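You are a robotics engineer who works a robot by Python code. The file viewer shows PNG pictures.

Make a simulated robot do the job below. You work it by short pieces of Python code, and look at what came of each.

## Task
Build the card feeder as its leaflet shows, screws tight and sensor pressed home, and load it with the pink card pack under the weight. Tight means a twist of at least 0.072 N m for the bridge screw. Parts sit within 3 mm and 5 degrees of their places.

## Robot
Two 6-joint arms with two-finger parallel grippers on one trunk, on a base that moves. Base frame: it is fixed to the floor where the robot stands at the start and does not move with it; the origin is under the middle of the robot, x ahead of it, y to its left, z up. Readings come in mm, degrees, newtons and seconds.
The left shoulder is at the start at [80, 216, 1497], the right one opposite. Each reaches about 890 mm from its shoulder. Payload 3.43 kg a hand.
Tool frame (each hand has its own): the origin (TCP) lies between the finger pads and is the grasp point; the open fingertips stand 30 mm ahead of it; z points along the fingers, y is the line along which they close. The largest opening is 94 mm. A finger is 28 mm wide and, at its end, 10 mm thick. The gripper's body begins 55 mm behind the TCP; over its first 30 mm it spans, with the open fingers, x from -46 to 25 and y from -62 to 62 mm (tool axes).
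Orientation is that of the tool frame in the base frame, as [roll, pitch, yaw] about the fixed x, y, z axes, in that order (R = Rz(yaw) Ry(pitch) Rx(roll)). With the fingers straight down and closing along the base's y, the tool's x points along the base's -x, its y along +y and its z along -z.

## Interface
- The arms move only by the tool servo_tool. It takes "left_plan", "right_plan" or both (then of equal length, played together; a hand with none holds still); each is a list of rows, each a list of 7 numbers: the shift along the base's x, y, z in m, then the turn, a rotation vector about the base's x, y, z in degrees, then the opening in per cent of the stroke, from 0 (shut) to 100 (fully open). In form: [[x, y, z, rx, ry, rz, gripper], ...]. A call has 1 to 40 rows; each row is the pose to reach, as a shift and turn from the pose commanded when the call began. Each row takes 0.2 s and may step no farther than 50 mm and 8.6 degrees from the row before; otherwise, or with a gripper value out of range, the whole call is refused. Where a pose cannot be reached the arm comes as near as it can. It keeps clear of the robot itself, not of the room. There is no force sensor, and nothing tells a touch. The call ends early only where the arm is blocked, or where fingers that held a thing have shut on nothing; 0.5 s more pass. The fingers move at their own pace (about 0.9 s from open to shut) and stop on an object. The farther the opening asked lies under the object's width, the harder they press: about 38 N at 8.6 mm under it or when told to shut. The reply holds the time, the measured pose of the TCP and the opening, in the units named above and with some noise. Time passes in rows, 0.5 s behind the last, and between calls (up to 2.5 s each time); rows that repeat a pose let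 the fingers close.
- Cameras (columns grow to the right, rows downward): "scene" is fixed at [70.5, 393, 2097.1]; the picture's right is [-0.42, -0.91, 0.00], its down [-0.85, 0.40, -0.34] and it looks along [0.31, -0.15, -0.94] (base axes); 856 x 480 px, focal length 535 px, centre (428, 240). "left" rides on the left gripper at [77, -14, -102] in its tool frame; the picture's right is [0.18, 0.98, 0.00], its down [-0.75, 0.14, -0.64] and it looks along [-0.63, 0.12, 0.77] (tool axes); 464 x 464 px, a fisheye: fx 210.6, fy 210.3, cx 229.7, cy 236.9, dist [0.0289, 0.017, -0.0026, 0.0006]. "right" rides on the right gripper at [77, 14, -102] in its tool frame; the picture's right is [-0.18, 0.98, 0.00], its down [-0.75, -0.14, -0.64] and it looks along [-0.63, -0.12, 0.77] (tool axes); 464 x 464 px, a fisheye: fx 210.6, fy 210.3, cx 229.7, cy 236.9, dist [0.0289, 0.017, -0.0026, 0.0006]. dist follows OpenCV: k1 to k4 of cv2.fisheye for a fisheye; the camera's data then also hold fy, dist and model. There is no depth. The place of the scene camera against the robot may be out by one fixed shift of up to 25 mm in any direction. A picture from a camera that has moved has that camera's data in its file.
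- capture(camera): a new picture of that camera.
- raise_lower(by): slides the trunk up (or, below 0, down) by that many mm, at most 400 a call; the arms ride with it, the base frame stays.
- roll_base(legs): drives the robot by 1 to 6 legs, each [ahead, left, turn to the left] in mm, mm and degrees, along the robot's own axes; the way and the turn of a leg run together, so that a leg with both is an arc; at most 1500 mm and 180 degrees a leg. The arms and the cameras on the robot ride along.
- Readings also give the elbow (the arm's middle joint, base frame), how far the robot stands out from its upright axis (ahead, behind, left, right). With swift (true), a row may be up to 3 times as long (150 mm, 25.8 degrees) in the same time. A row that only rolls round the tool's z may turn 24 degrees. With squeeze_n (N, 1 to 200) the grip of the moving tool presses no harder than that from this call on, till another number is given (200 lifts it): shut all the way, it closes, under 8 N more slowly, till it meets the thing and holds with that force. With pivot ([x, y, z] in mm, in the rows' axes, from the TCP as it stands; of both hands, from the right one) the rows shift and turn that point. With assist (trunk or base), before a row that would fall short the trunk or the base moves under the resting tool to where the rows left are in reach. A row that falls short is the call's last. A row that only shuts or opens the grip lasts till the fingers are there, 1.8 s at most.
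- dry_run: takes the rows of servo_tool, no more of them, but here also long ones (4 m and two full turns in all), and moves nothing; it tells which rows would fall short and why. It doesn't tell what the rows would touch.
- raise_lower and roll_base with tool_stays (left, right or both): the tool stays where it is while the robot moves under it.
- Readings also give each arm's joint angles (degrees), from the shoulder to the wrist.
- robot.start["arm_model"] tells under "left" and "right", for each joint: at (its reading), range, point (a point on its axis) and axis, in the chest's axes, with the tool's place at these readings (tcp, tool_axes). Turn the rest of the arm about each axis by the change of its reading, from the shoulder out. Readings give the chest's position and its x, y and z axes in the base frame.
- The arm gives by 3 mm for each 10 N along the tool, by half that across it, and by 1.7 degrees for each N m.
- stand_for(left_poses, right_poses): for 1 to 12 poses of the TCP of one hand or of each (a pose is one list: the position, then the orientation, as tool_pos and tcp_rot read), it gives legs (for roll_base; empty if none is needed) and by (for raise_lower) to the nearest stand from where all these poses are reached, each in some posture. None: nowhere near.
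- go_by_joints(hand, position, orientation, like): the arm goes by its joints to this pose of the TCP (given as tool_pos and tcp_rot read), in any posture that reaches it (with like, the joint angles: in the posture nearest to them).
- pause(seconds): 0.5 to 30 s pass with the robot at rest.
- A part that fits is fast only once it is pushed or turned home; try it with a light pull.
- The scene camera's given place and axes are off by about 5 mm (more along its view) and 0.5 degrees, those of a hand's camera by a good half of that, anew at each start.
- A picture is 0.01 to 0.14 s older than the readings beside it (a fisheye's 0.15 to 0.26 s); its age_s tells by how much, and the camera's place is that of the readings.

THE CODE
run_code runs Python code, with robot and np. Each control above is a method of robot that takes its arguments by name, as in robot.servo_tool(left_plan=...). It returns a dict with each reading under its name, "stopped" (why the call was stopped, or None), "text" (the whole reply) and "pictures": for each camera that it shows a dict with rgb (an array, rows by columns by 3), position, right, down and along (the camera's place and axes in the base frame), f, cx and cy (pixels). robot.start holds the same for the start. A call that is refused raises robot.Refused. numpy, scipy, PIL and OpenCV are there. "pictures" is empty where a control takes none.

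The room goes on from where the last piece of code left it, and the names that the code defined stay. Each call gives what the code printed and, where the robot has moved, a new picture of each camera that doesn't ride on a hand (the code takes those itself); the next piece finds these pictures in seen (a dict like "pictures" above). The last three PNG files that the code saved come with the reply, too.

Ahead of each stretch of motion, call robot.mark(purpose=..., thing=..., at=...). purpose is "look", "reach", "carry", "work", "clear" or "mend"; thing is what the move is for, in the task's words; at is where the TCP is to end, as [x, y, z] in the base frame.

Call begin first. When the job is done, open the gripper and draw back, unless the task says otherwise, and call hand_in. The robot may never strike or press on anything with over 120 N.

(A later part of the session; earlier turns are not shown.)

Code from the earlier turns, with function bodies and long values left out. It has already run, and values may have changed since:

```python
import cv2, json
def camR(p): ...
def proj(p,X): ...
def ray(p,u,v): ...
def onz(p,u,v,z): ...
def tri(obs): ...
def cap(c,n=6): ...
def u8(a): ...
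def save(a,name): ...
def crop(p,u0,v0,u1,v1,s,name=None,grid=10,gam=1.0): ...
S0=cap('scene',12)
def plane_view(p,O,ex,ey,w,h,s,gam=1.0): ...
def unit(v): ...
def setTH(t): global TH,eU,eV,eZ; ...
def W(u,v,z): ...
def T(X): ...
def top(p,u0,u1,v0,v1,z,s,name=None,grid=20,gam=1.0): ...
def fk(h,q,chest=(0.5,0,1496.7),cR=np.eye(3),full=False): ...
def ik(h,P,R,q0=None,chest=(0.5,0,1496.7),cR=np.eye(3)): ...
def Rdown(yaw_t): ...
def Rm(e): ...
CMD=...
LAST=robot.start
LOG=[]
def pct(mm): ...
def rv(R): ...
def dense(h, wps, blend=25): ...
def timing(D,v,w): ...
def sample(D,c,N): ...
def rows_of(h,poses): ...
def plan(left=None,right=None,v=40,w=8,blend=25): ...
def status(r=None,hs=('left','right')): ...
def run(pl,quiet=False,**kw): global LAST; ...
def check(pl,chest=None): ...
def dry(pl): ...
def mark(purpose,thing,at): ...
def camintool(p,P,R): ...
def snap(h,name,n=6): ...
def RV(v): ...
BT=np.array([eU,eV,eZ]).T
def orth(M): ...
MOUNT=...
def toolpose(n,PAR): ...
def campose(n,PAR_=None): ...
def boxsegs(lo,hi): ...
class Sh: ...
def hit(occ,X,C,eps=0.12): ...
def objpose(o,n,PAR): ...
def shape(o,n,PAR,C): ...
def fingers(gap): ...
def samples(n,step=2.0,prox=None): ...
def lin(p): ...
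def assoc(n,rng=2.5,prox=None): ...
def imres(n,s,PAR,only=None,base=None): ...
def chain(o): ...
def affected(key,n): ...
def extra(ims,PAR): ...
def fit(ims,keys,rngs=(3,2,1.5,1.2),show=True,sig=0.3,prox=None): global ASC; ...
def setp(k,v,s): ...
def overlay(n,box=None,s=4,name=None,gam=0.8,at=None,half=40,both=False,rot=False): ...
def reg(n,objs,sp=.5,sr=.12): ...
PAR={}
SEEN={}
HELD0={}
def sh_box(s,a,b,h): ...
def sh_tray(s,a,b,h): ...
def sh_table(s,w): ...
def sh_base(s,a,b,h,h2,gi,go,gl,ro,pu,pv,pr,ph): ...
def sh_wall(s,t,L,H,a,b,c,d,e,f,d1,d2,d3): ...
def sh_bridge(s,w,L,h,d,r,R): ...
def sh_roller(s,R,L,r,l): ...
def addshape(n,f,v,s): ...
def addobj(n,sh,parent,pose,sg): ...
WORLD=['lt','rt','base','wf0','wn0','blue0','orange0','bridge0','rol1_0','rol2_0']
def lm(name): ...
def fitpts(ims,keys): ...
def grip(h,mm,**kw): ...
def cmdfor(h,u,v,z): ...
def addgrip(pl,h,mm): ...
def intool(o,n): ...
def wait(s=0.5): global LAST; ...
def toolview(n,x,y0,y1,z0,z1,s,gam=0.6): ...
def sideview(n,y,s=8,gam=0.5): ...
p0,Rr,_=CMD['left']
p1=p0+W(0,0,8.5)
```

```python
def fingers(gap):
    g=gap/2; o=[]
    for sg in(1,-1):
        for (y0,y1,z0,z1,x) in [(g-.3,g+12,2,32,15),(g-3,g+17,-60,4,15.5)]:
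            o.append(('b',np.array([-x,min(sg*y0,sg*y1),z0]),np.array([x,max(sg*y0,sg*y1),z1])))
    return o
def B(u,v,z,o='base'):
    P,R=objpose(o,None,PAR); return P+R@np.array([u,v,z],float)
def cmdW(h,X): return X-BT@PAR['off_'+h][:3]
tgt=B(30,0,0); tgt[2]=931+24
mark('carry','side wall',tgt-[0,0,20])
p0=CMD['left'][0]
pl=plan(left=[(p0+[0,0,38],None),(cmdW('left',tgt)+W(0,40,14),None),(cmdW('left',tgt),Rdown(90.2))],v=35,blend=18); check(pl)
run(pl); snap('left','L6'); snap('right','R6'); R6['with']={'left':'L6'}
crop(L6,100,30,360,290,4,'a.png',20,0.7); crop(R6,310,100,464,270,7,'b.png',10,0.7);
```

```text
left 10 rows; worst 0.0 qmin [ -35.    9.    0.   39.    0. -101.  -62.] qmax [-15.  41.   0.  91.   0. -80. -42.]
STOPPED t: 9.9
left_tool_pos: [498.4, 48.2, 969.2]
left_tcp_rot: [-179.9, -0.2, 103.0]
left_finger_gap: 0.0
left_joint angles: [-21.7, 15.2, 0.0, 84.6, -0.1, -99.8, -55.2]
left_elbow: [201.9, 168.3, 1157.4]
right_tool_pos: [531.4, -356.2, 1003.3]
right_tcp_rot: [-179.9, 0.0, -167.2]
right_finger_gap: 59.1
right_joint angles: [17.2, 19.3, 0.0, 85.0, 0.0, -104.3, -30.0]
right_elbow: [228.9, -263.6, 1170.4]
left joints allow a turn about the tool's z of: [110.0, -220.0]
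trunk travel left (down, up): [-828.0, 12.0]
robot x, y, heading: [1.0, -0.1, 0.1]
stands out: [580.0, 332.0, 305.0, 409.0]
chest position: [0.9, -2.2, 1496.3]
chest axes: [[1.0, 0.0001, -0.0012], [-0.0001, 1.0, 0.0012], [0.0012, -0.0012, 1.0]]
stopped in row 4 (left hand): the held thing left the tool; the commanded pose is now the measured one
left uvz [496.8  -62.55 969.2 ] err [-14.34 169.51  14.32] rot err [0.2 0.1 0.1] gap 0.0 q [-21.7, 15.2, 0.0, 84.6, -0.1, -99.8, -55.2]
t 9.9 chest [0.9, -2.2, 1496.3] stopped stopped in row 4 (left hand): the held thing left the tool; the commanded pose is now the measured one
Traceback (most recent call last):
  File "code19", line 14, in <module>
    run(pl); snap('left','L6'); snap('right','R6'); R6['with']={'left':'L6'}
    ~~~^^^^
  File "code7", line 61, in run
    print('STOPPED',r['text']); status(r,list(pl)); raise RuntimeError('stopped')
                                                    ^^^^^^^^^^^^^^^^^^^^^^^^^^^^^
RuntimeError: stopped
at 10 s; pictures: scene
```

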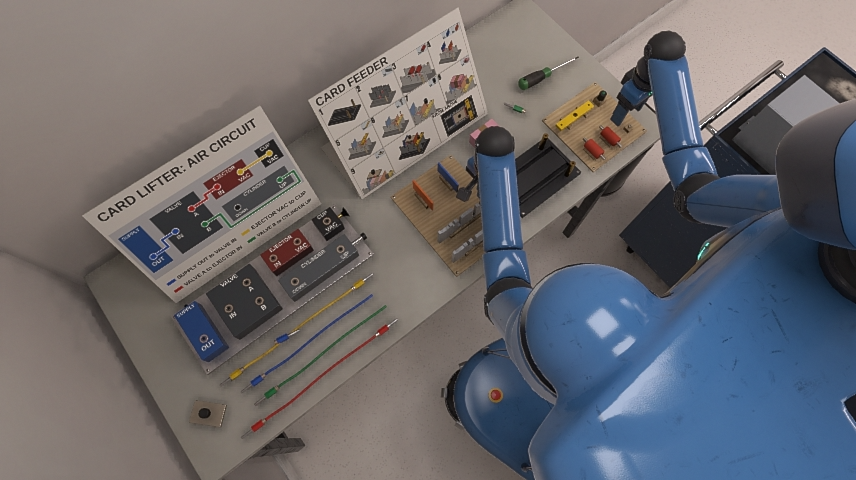

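```python
def resync(h,g=None):
    CMD[h]=[np.array(LAST[h+'_tool_pos']),Rm(LAST[h+'_tcp_rot']),CMD[h][2] if g is None else g]
resync('left')
snap('left','L6'); snap('right','R6'); snap('scene','S6')
crop(L6,60,0,420,290,4,'a.png',20,0.7); crop(R6,380,100,464,270,7,'b.png',10,0.7);
save(np.hstack([crop(S0,420,170,520,280,7),crop(S6,420,170,520,280,7)]),'c.png')
```

```text
L6 cam in cmd tool [  77.6   -12.92 -100.31] in read tool [  77.6   -12.92 -100.31]
R6 cam in cmd tool [ 77.01  12.19 -98.8 ] in read tool [  77.07   14.46 -100.53]
at 10 s; pictures: a.png, b.png, c.png
```

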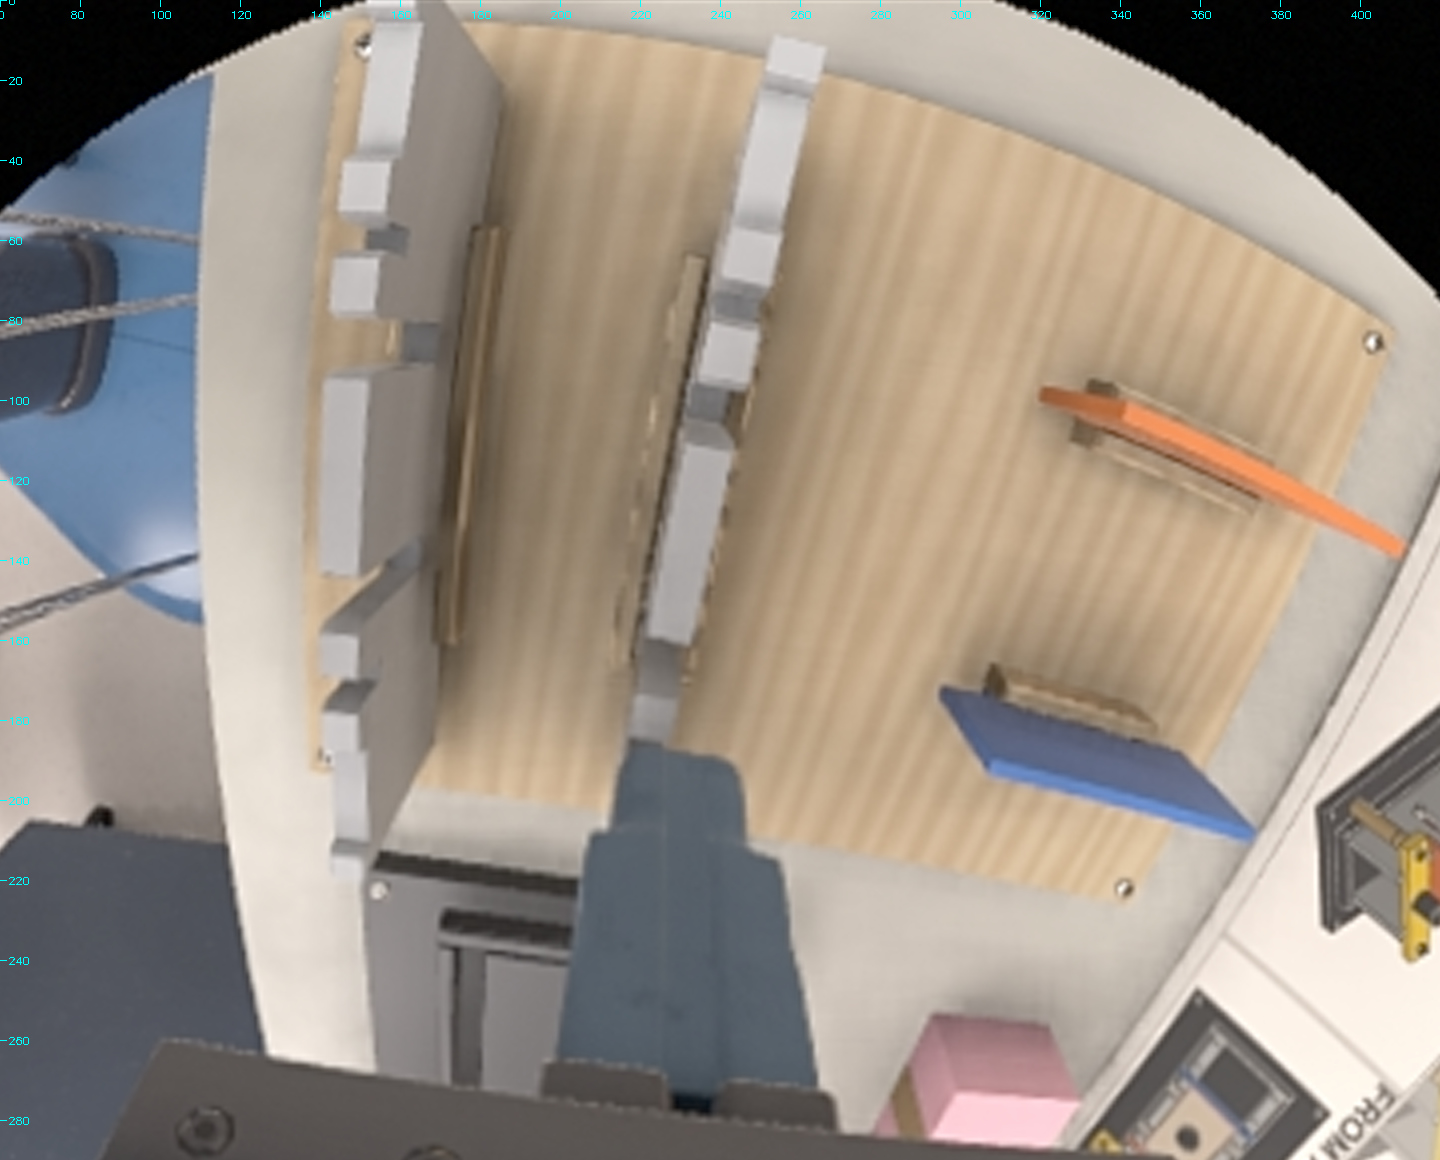

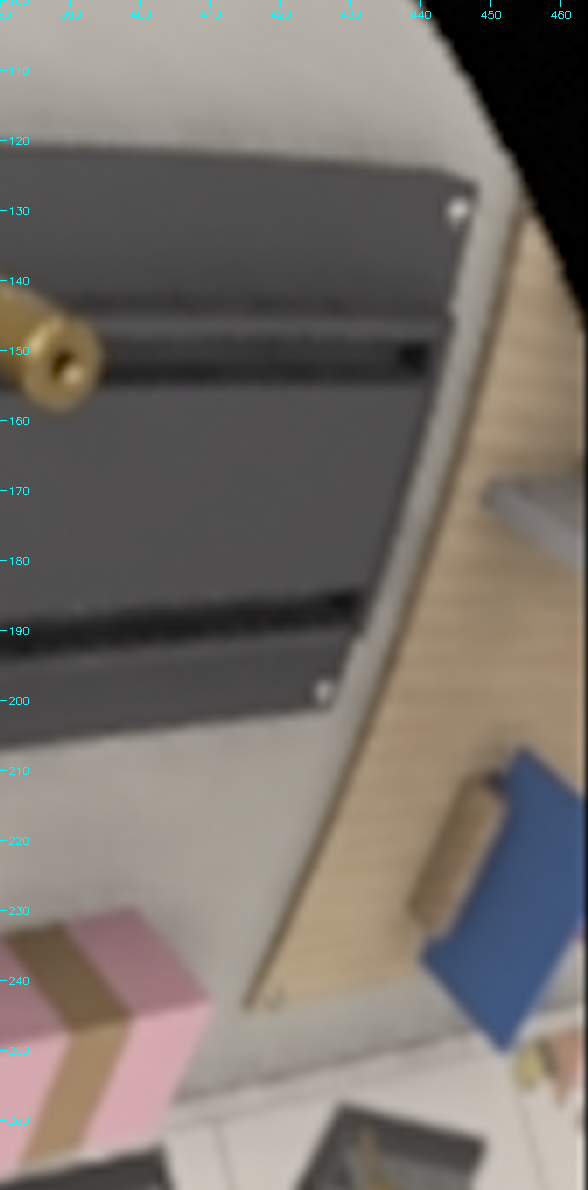

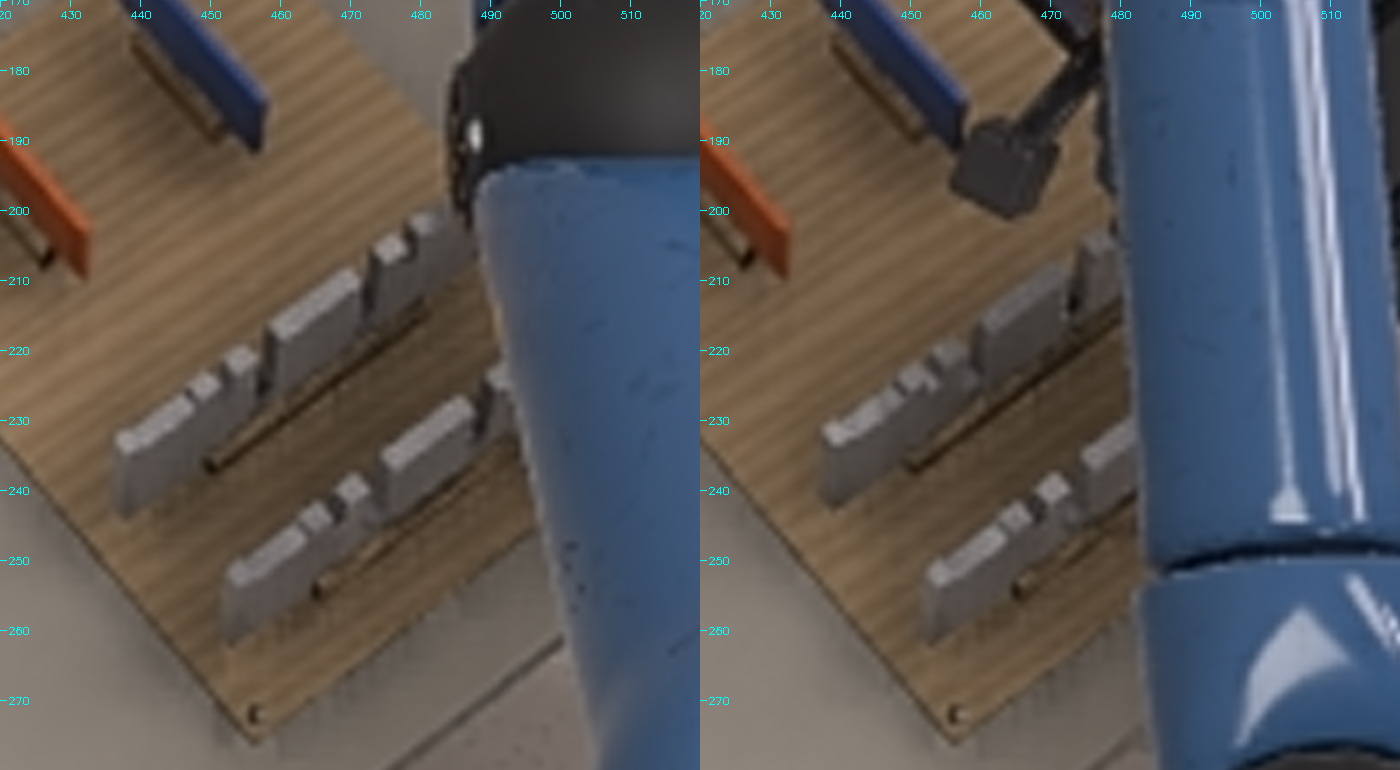

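```python
base_w=[o for o in WORLD if o!='wf0']
addobj('wf5','wall','tab',PAR['p_wf0'],[3,3,3,2,3,2]); reg('L5',base_w+['wf5'])
addobj('wf6','wall','tab',PAR['p_wf0']+[0,-4,0,0,0,0],[3,5,3,2,3,2]); reg('L6',base_w+['wf6'],2,.3)
fit(['L5','L6'],['im_L5','im_L6','p_wf5','p_wf6'],(6,4,3,2,1.5,1.2))
print(intool('wf5','L5'))
save(np.hstack([toolview('L4',14,-30,30,-50,45,9),toolview('L5',14,-30,30,-50,45,9),toolview('L6',14,-30,30,-50,45,9)]),'a.png')
overlay('L6',(120,0,420,260),4.5,'b.png')
for p,R,g in pl['left'][:5]: print(T(p-p0),g)
print(LOG[-2][1]['text'])
```

```text
{'L5': (810, 0.13), 'L6': (609, 0.28)}
im_L5 [ 0.31 -0.22 -0.32 -0.05  0.03  0.07] +- [0.04 0.03 0.06 0.04 0.03 0.02]
im_L6 [-0.47  2.49 -1.07  0.22  0.04  0.01] +- [0.11 0.1  0.15 0.06 0.05 0.03]
p_wf5 [490.16  -1.6   72.32   0.28  -0.31   0.27] +- [0.09 0.06 0.29 0.39 0.5  0.09]
p_wf6 [490.96  -3.99  69.79   1.34  -1.48   0.05] +- [0.09 0.12 0.65 0.99 0.16 0.06]
(array([ 0.29, -0.15,  6.92]), array([[-0.  ,  1.  , -0.01],
       [ 1.  ,  0.  , -0.01],
       [-0.01, -0.01, -1.  ]]))
[ 0.    0.   12.91] 0.0
[ 0.87 -7.78 35.9 ] 0.0
[  4.44 -39.55  37.94] 0.0
[  8.03 -71.63  37.89] 0.0
[  11.63 -103.7    37.83] 0.0
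t: 8.8
left_tool_pos: [478.8, 105.8, 930.8]
left_tcp_rot: [180.0, 0.1, 103.2]
left_finger_gap: 7.3
left_joint angles: [-15.3, 9.1, 0.0, 86.3, 0.1, -95.3, -61.6]
left_elbow: [169.3, 192.0, 1141.7]
right_tool_pos: [531.4, -355.3, 1005.3]
right_tcp_rot: [-179.9, 0.0, -167.2]
right_finger_gap: 59.1
right_joint angles: [17.2, 19.3, 0.0, 85.0, 0.0, -104.3, -30.1]
right_elbow: [228.9, -263.6, 1170.4]
left joints allow a turn about the tool's z of: [110.0, -230.0]
trunk travel left (down, up): [-828.0, 12.0]
robot x, y, heading: [1.0, -0.1, 0.1]
stands out: [579.0, 332.0, 304.0, 408.0]
chest position: [0.4, 0.1, 1496.7]
chest axes: [[1.0, 0.0, -0.0002], [0.0, 1.0, 0.0], [0.0002, 0.0, 1.0]]
at 10 s; pictures: a.png, b.png
```

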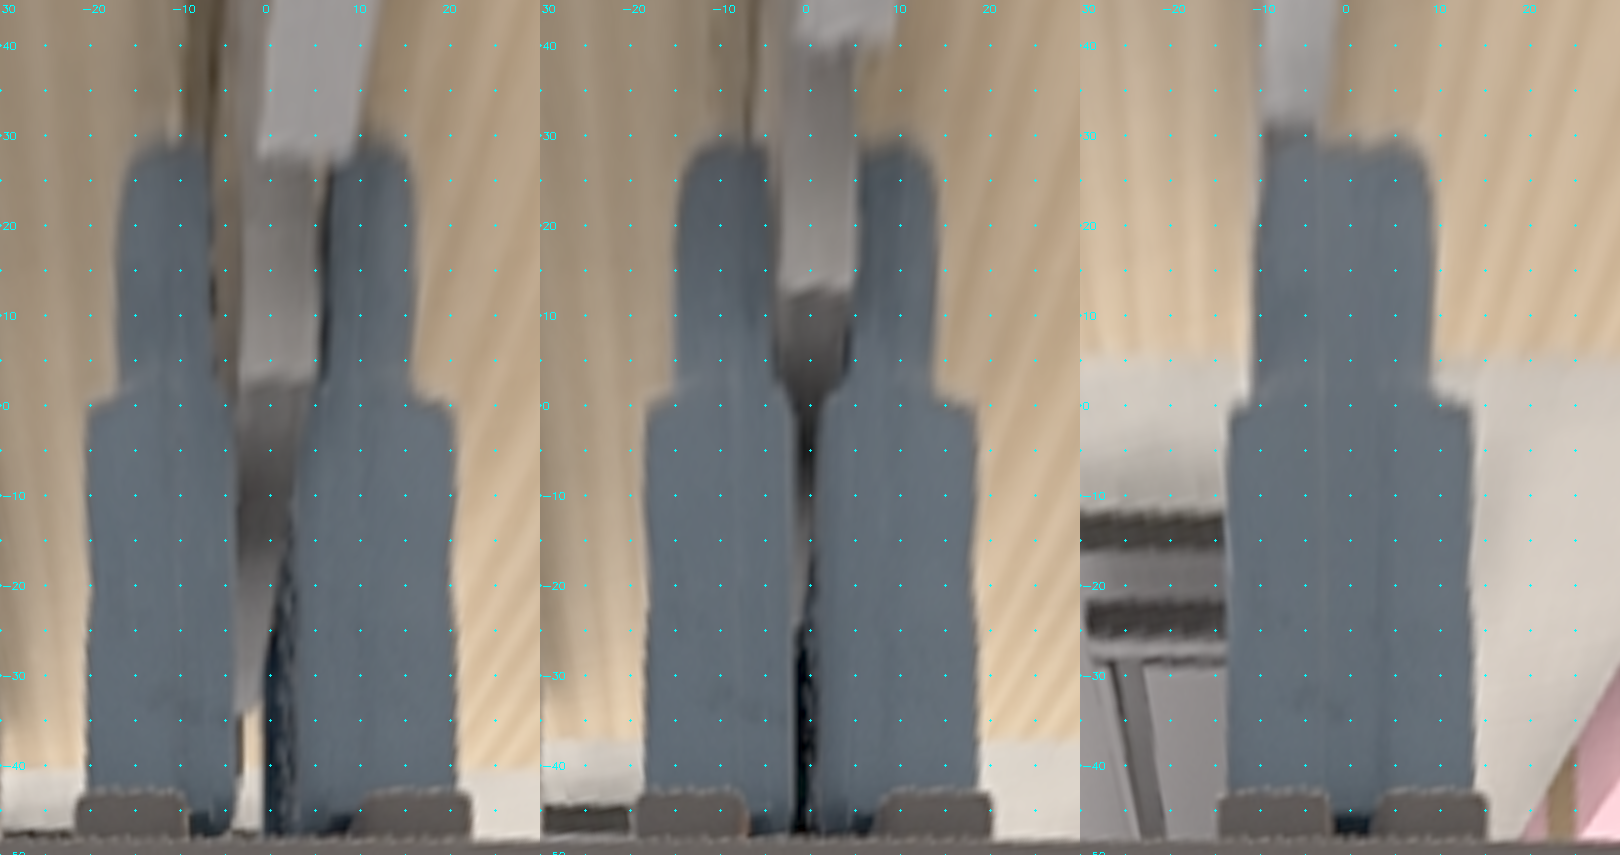

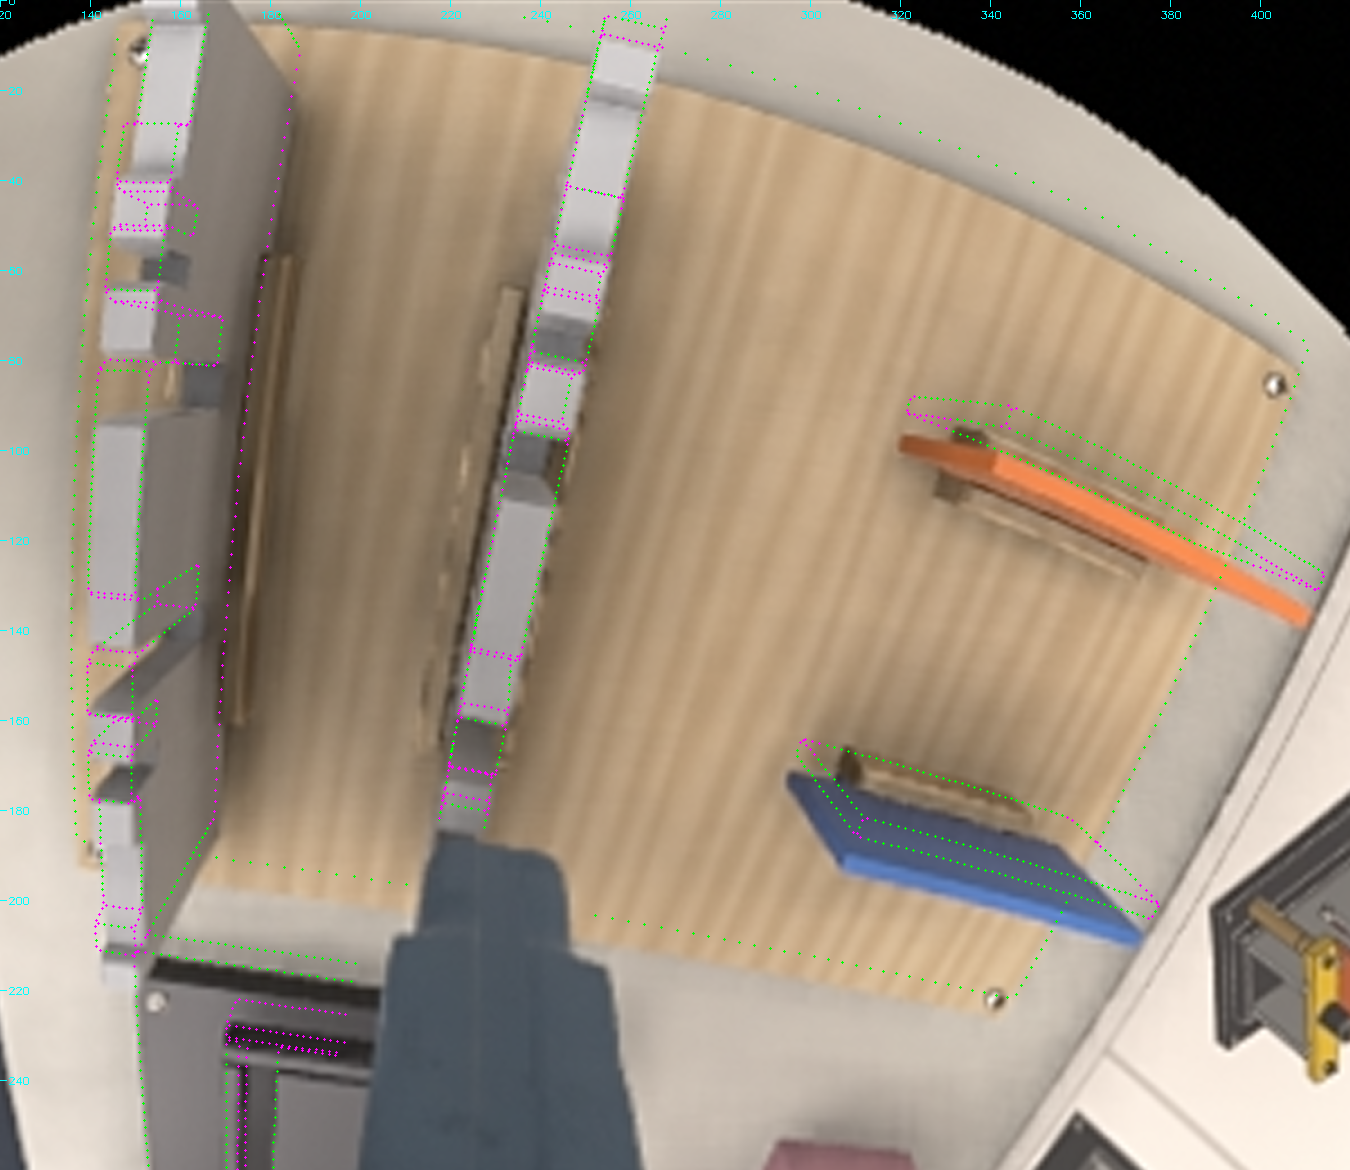

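```python
snap('left','L6'); snap('right','R6')
L6['tcp']=L6['position']-L6['R']@MOUNT['left'][0]; print(T(L6['tcp']),T(CMD['left'][0]))
addobj('wf6','wall','tab',PAR['p_wf0']+[0,-4,0,0,0,0],[3,5,3,2,3,2]); reg('L6',base_w+['wf6'],3,.3)
fit(['L6'],['im_L6','p_wf6'],(6,4,3,2,1.5,1.2))
overlay('L6',(120,0,420,260),4.5,'b.png');
```

```text
L6 cam in cmd tool [  77.6   -12.92 -100.31] in read tool [  77.6   -12.92 -100.31]
R6 cam in cmd tool [ 77.01  12.19 -98.8 ] in read tool [  77.07   14.46 -100.53]
[497.87 -61.94 968.01] [496.8  -62.55 969.2 ]
{'L6': (608, 0.26)}
im_L6 [-0.48  2.54 -1.21  0.23  0.05  0.03] +- [0.11 0.1  0.15 0.06 0.05 0.03]
p_wf6 [490.95  -3.99  69.35   1.13  -1.43   0.06] +- [0.09 0.12 0.64 0.99 0.16 0.06]
at 10 s; pictures: b.png
```

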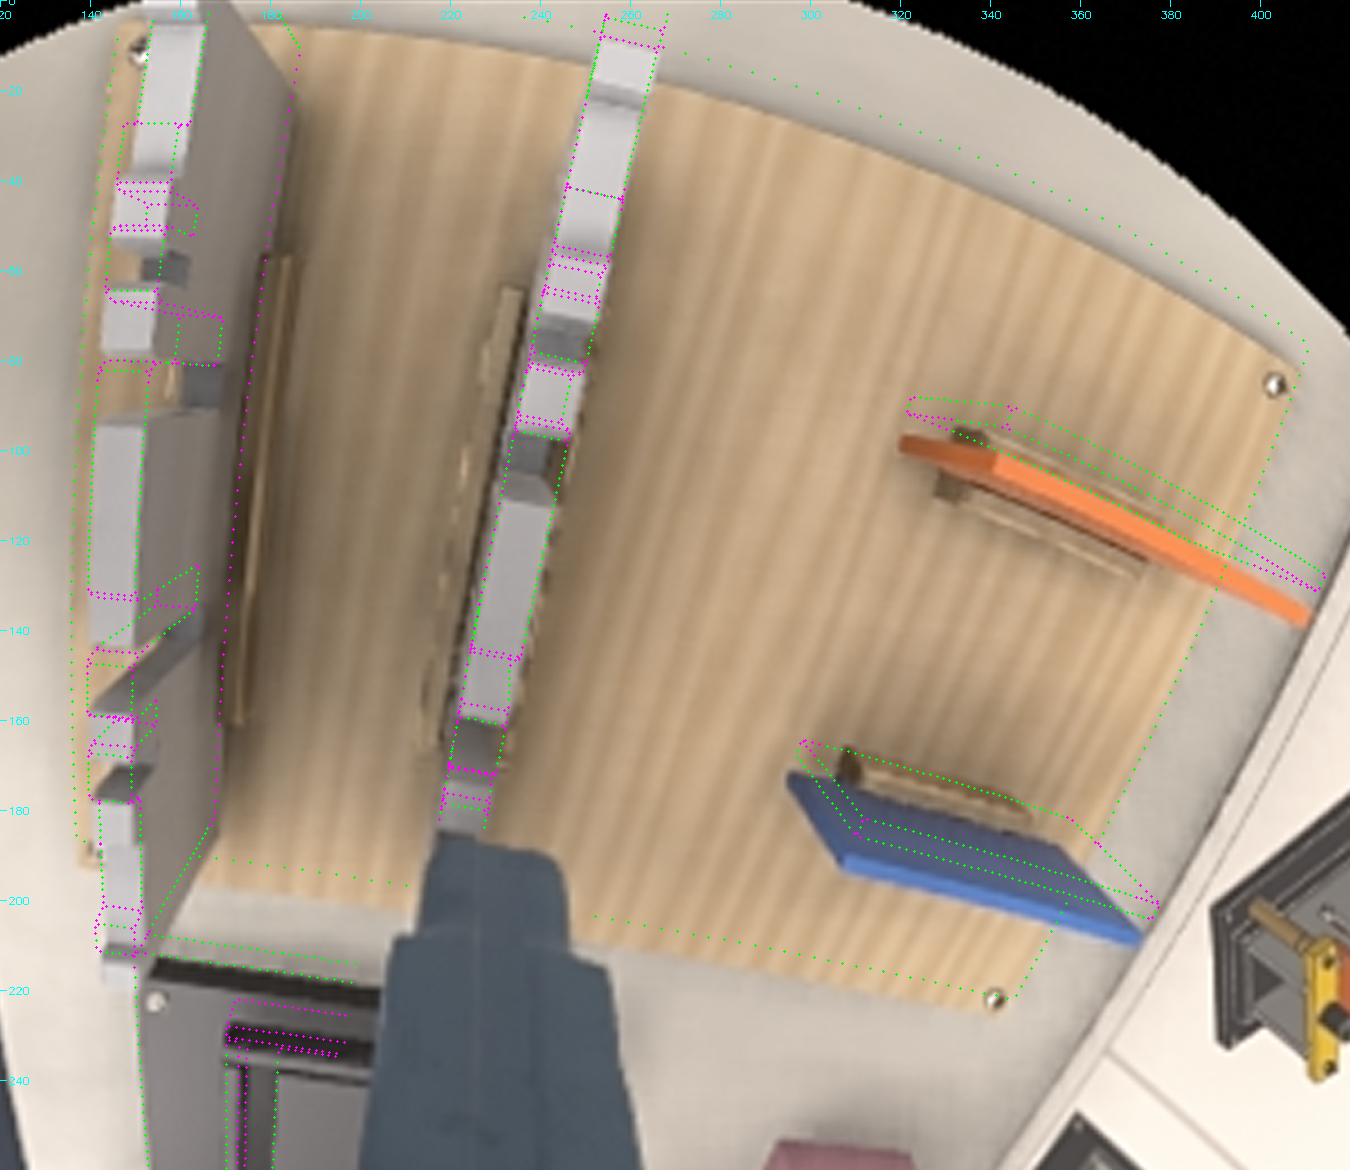

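```python
mark('mend','side wall',W(490,-5,931))
wait(0.5); resync('left')
snap('left','L6'); snap('right','R6')
addobj('wf6','wall','tab',PAR['p_wf0']+[0,-4,0,0,0,0],[3,5,3,2,3,2]); reg('L6',base_w+['wf6'],3,.3)
fit(['L6'],['im_L6','p_wf6'],(6,4,3,2,1.5,1.2))
overlay('L6',(120,0,420,260),4.5,'b.png');
```

```text
left uvz [496.03 -61.45 970.2 ] err [-0.78  1.1   1.  ] rot err [-0.3 -0.1  0.1] gap 0.0 q [-21.6, 15.1, 0.0, 84.8, 0.1, -99.9, -55.3]
right uvz [ 440.27 -462.61 1003.3 ] err [ 0.27 -0.61 -1.7 ] rot err [-0.1 -0.   0.1] gap 59.1 q [17.2, 19.3, 0.0, 85.0, 0.0, -104.3, -30.1]
t 10.4 chest [1.3, 0.8, 1496.4] stopped None
L6 cam in cmd tool [  77.26  -14.22 -100.44] in read tool [  77.26  -14.22 -100.44]
R6 cam in cmd tool [  77.59   13.25 -100.2 ] in read tool [  77.83   13.81 -101.92]
{'L6': (918, 0.14)}
im_L6 [ 0.29  1.22 -1.87  0.12 -0.01 -0.08] +- [0.08 0.06 0.1  0.04 0.04 0.02]
p_wf6 [490.68  -5.93  71.92   0.3    0.9   -0.1 ] +- [0.06 0.09 0.22 0.29 0.22 0.05]
at 10 s; pictures: scene, b.png
```

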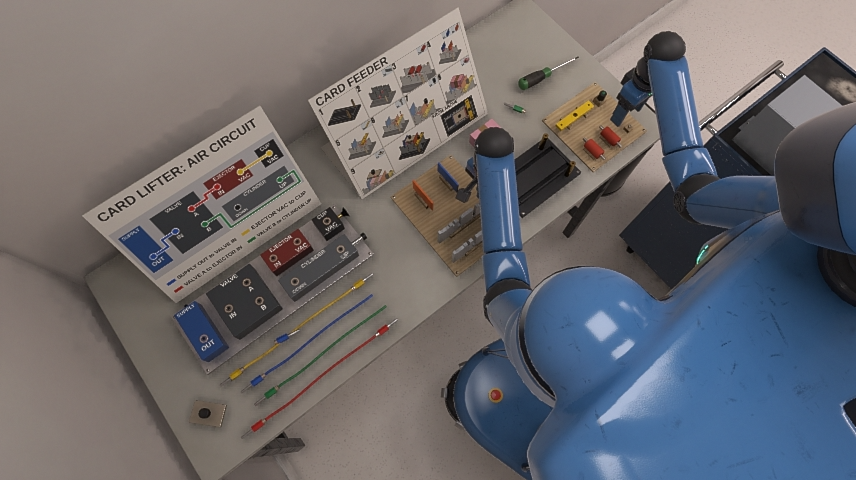

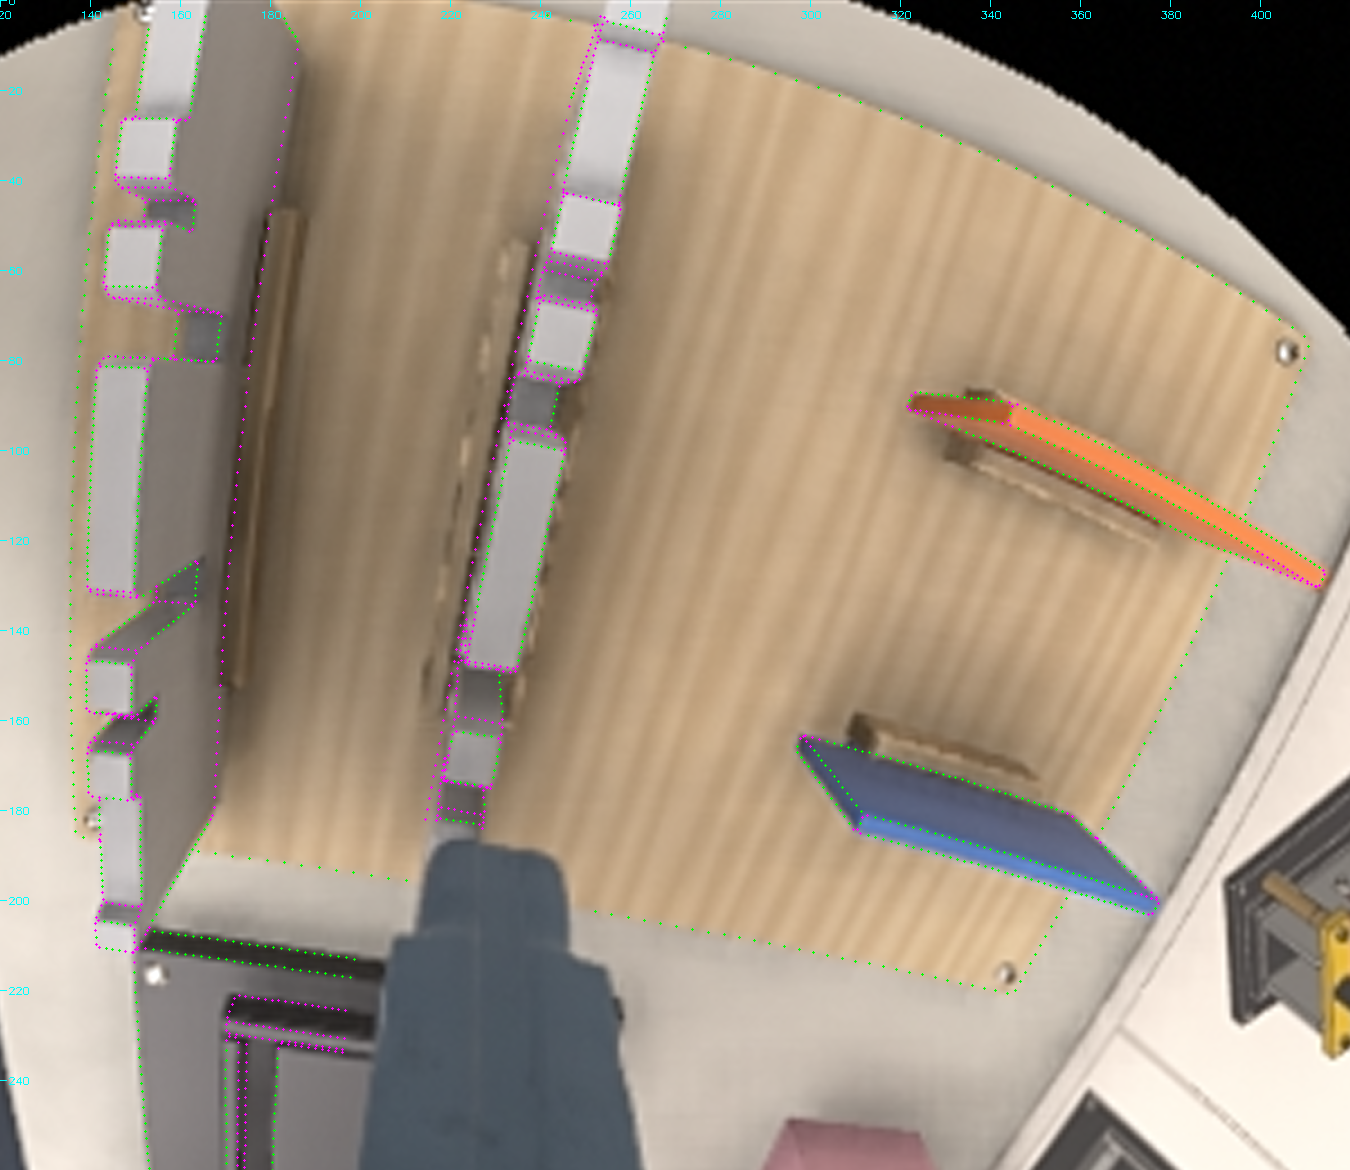

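```python
CMD['left']=[W(496.1,-60.9,968.7),Rdown(90.2),0.]
def run(pl,quiet=False,**kw):
    global LAST
    N=len(next(iter(pl.values())))
    for i in range(0,N,40):
        r=robot.servo_tool(**{h+'_plan':rows_of(h,ps[i:i+40]) for h,ps in pl.items()},**kw); LAST=r
        for h,ps in pl.items(): CMD[h]=list(ps[min(i+40,N)-1])
        LOG.append(({h:list(CMD[h]) for h in CMD},{k:v for k,v in r.items() if k!='pictures'}))
        if r['stopped']:
            print('STOPPED',r['text']); status(r,list(pl)); raise RuntimeError('stopped')
    if not quiet: status(r,list(pl))
    return r
mark('mend','side wall',W(490.4,-5.9,930))
g=cmdfor('left',490.3,-5.9,930)
CMD['left'][2]=pct(28)
pl=addgrip(plan(left=[(g+[0,0,38],None,28),(g,None,28)],v=20,blend=8),'left',0); check(pl)
run(pl); snap('left','L7')
run(plan(left=[(g+[0,0,32],None)],v=8)); snap('left','L8')
save(np.hstack([crop(L7,110,50,300,280,4,None,20),crop(L8,110,50,300,280,4,None,20)]),'a.png')
```

```text
left 8 rows; worst 0.0 qmin [ -21.    9.    0.   86.    0. -101.  -61.] qmax [-16.  14.   0.  91.   0. -95. -56.]
left uvz [491.28  -5.64 929.  ] err [ 1.16  0.42 -0.88] rot err [-0.1  0.1  0.1] gap 6.9 q [-15.7, 9.5, 0.0, 85.2, 0.1, -94.8, -61.2]
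t 12.9 chest [1.2, 0.7, 1496.4] stopped None
L7 cam in cmd tool [ 77.68 -13.25 -99.22] in read tool [  77.12  -14.45 -100.21]
left uvz [490.9   -5.05 961.5 ] err [ 0.79  1.01 -0.38] rot err [-0.   0.1  0.2] gap 6.9 q [-15.8, 9.6, 0.0, 90.9, 0.1, -100.5, -61.1]
t 14.4 chest [1.4, 0.7, 1496.4] stopped None
L8 cam in cmd tool [  77.33  -12.61 -101.02] in read tool [  76.36  -13.31 -101.38]
at 14 s; pictures: scene, a.png
```

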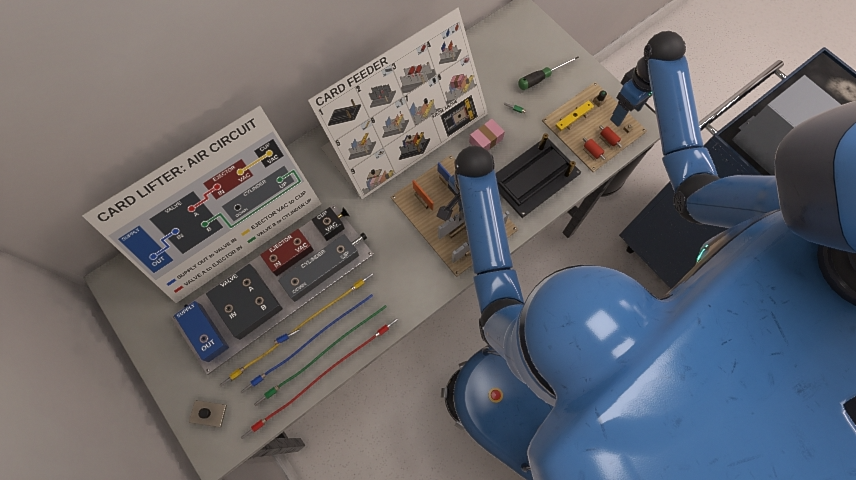

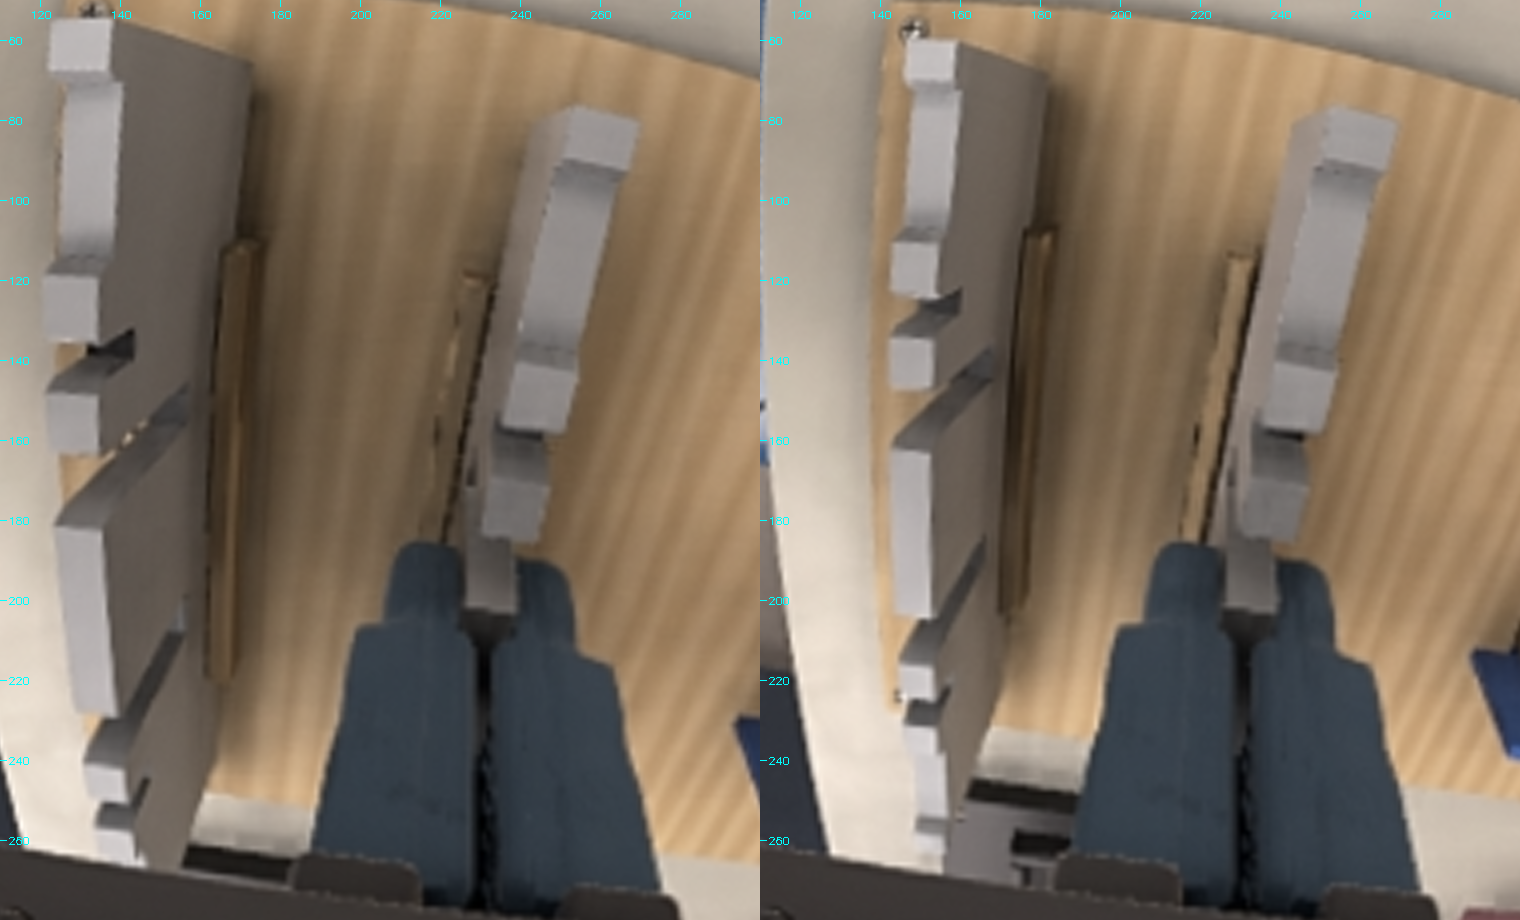

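```python
tgt=B(30,0,0); tgt[2]=930+22
mark('carry','side wall',tgt-[0,0,20])
pl=plan(left=[(cmdW('left',tgt)+W(0,40,12),None),(cmdW('left',tgt),Rdown(90.2))],v=32,blend=18); check(pl)
run(pl); snap('left','L9'); snap('right','R9'); R9['with']={'left':'L9'}
def hold(name,shape_,h,R,pose,sg=(2,2,2,1,1,1)):
    HELD0[name]=R.T@BT; addobj(name,shape_,h,pose,sg)
hold('wfh','wall','left',Rdown(90),[0,0,-5,0,0,0])
reg('L7',base_w+['wfh'],1.2,.15);reg('L8',base_w+['wfh'],1.2,.15); reg('L9',base_w+['wfh'],1.2,.15); reg('R9',base_w+['wfh'],1.5,.15)
fit(['L7','L8','L9','R9'],['im_L7','im_L8','im_L9','im_R9','p_wfh'],(4,3,2,1.5,1.2))
def rel(o,n,to='base'):
    P,R=objpose(to,n,PAR); p,r=objpose(o,n,PAR); return np.r_[R.T@(p-P),rv(R.T@r)]
print(rel('wfh','L9'))
overlay('L9',(110,40,300,280),4,'a.png',both=True,gam=.6); overlay('R9',(310,100,464,270),5,'b.png',both=True,gam=.6);
```

```text
left 9 rows; worst 0.0 qmin [ -35.   11.    0.   39.    0. -100.  -60.] qmax [-17.  41.   0.  90.   0. -80. -42.]
left uvz [ 511.99 -232.14  952.  ] err [ 0.84 -0.08  0.12] rot err [-0.   0.1  0.2] gap 6.9 q [-35.0, 41.6, 0.0, 38.2, 0.1, -79.8, -41.9]
t 16.6 chest [1.6, 0.4, 1496.4] stopped None
L9 cam in cmd tool [  76.87  -13.95 -101.82] in read tool [  77.    -14.7  -101.67]
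R9 cam in cmd tool [  77.48   12.81 -100.  ] in read tool [  77.95   13.74 -101.92]
{'L7': (795, 0.12), 'L8': (810, 0.13), 'L9': (593, 0.24), 'R9': (473, 0.16)}
im_L7 [ 0.85  0.22 -1.49  0.    0.08  0.06] +- [0.04 0.03 0.06 0.04 0.03 0.02]
im_L8 [ 0.46 -0.05 -2.53  0.04  0.12  0.07] +- [0.06 0.05 0.08 0.04 0.04 0.02]
im_L9 [ 0.22  1.32 -0.2   0.21  0.1  -0.04] +- [0.11 0.21 0.14 0.06 0.06 0.04]
im_R9 [-0.11 -0.77 -0.49 -0.03 -0.03  0.1 ] +- [0.19 0.13 0.2  0.05 0.06 0.04]
p_wfh [ 0.01 -0.15 -4.46  0.36  0.1  -0.09] +- [0.05 0.04 0.13 0.14 0.19 0.05]
[30.24  1.18 95.6   0.51  0.16 -0.13]
at 17 s; pictures: scene, a.png, b.png
```

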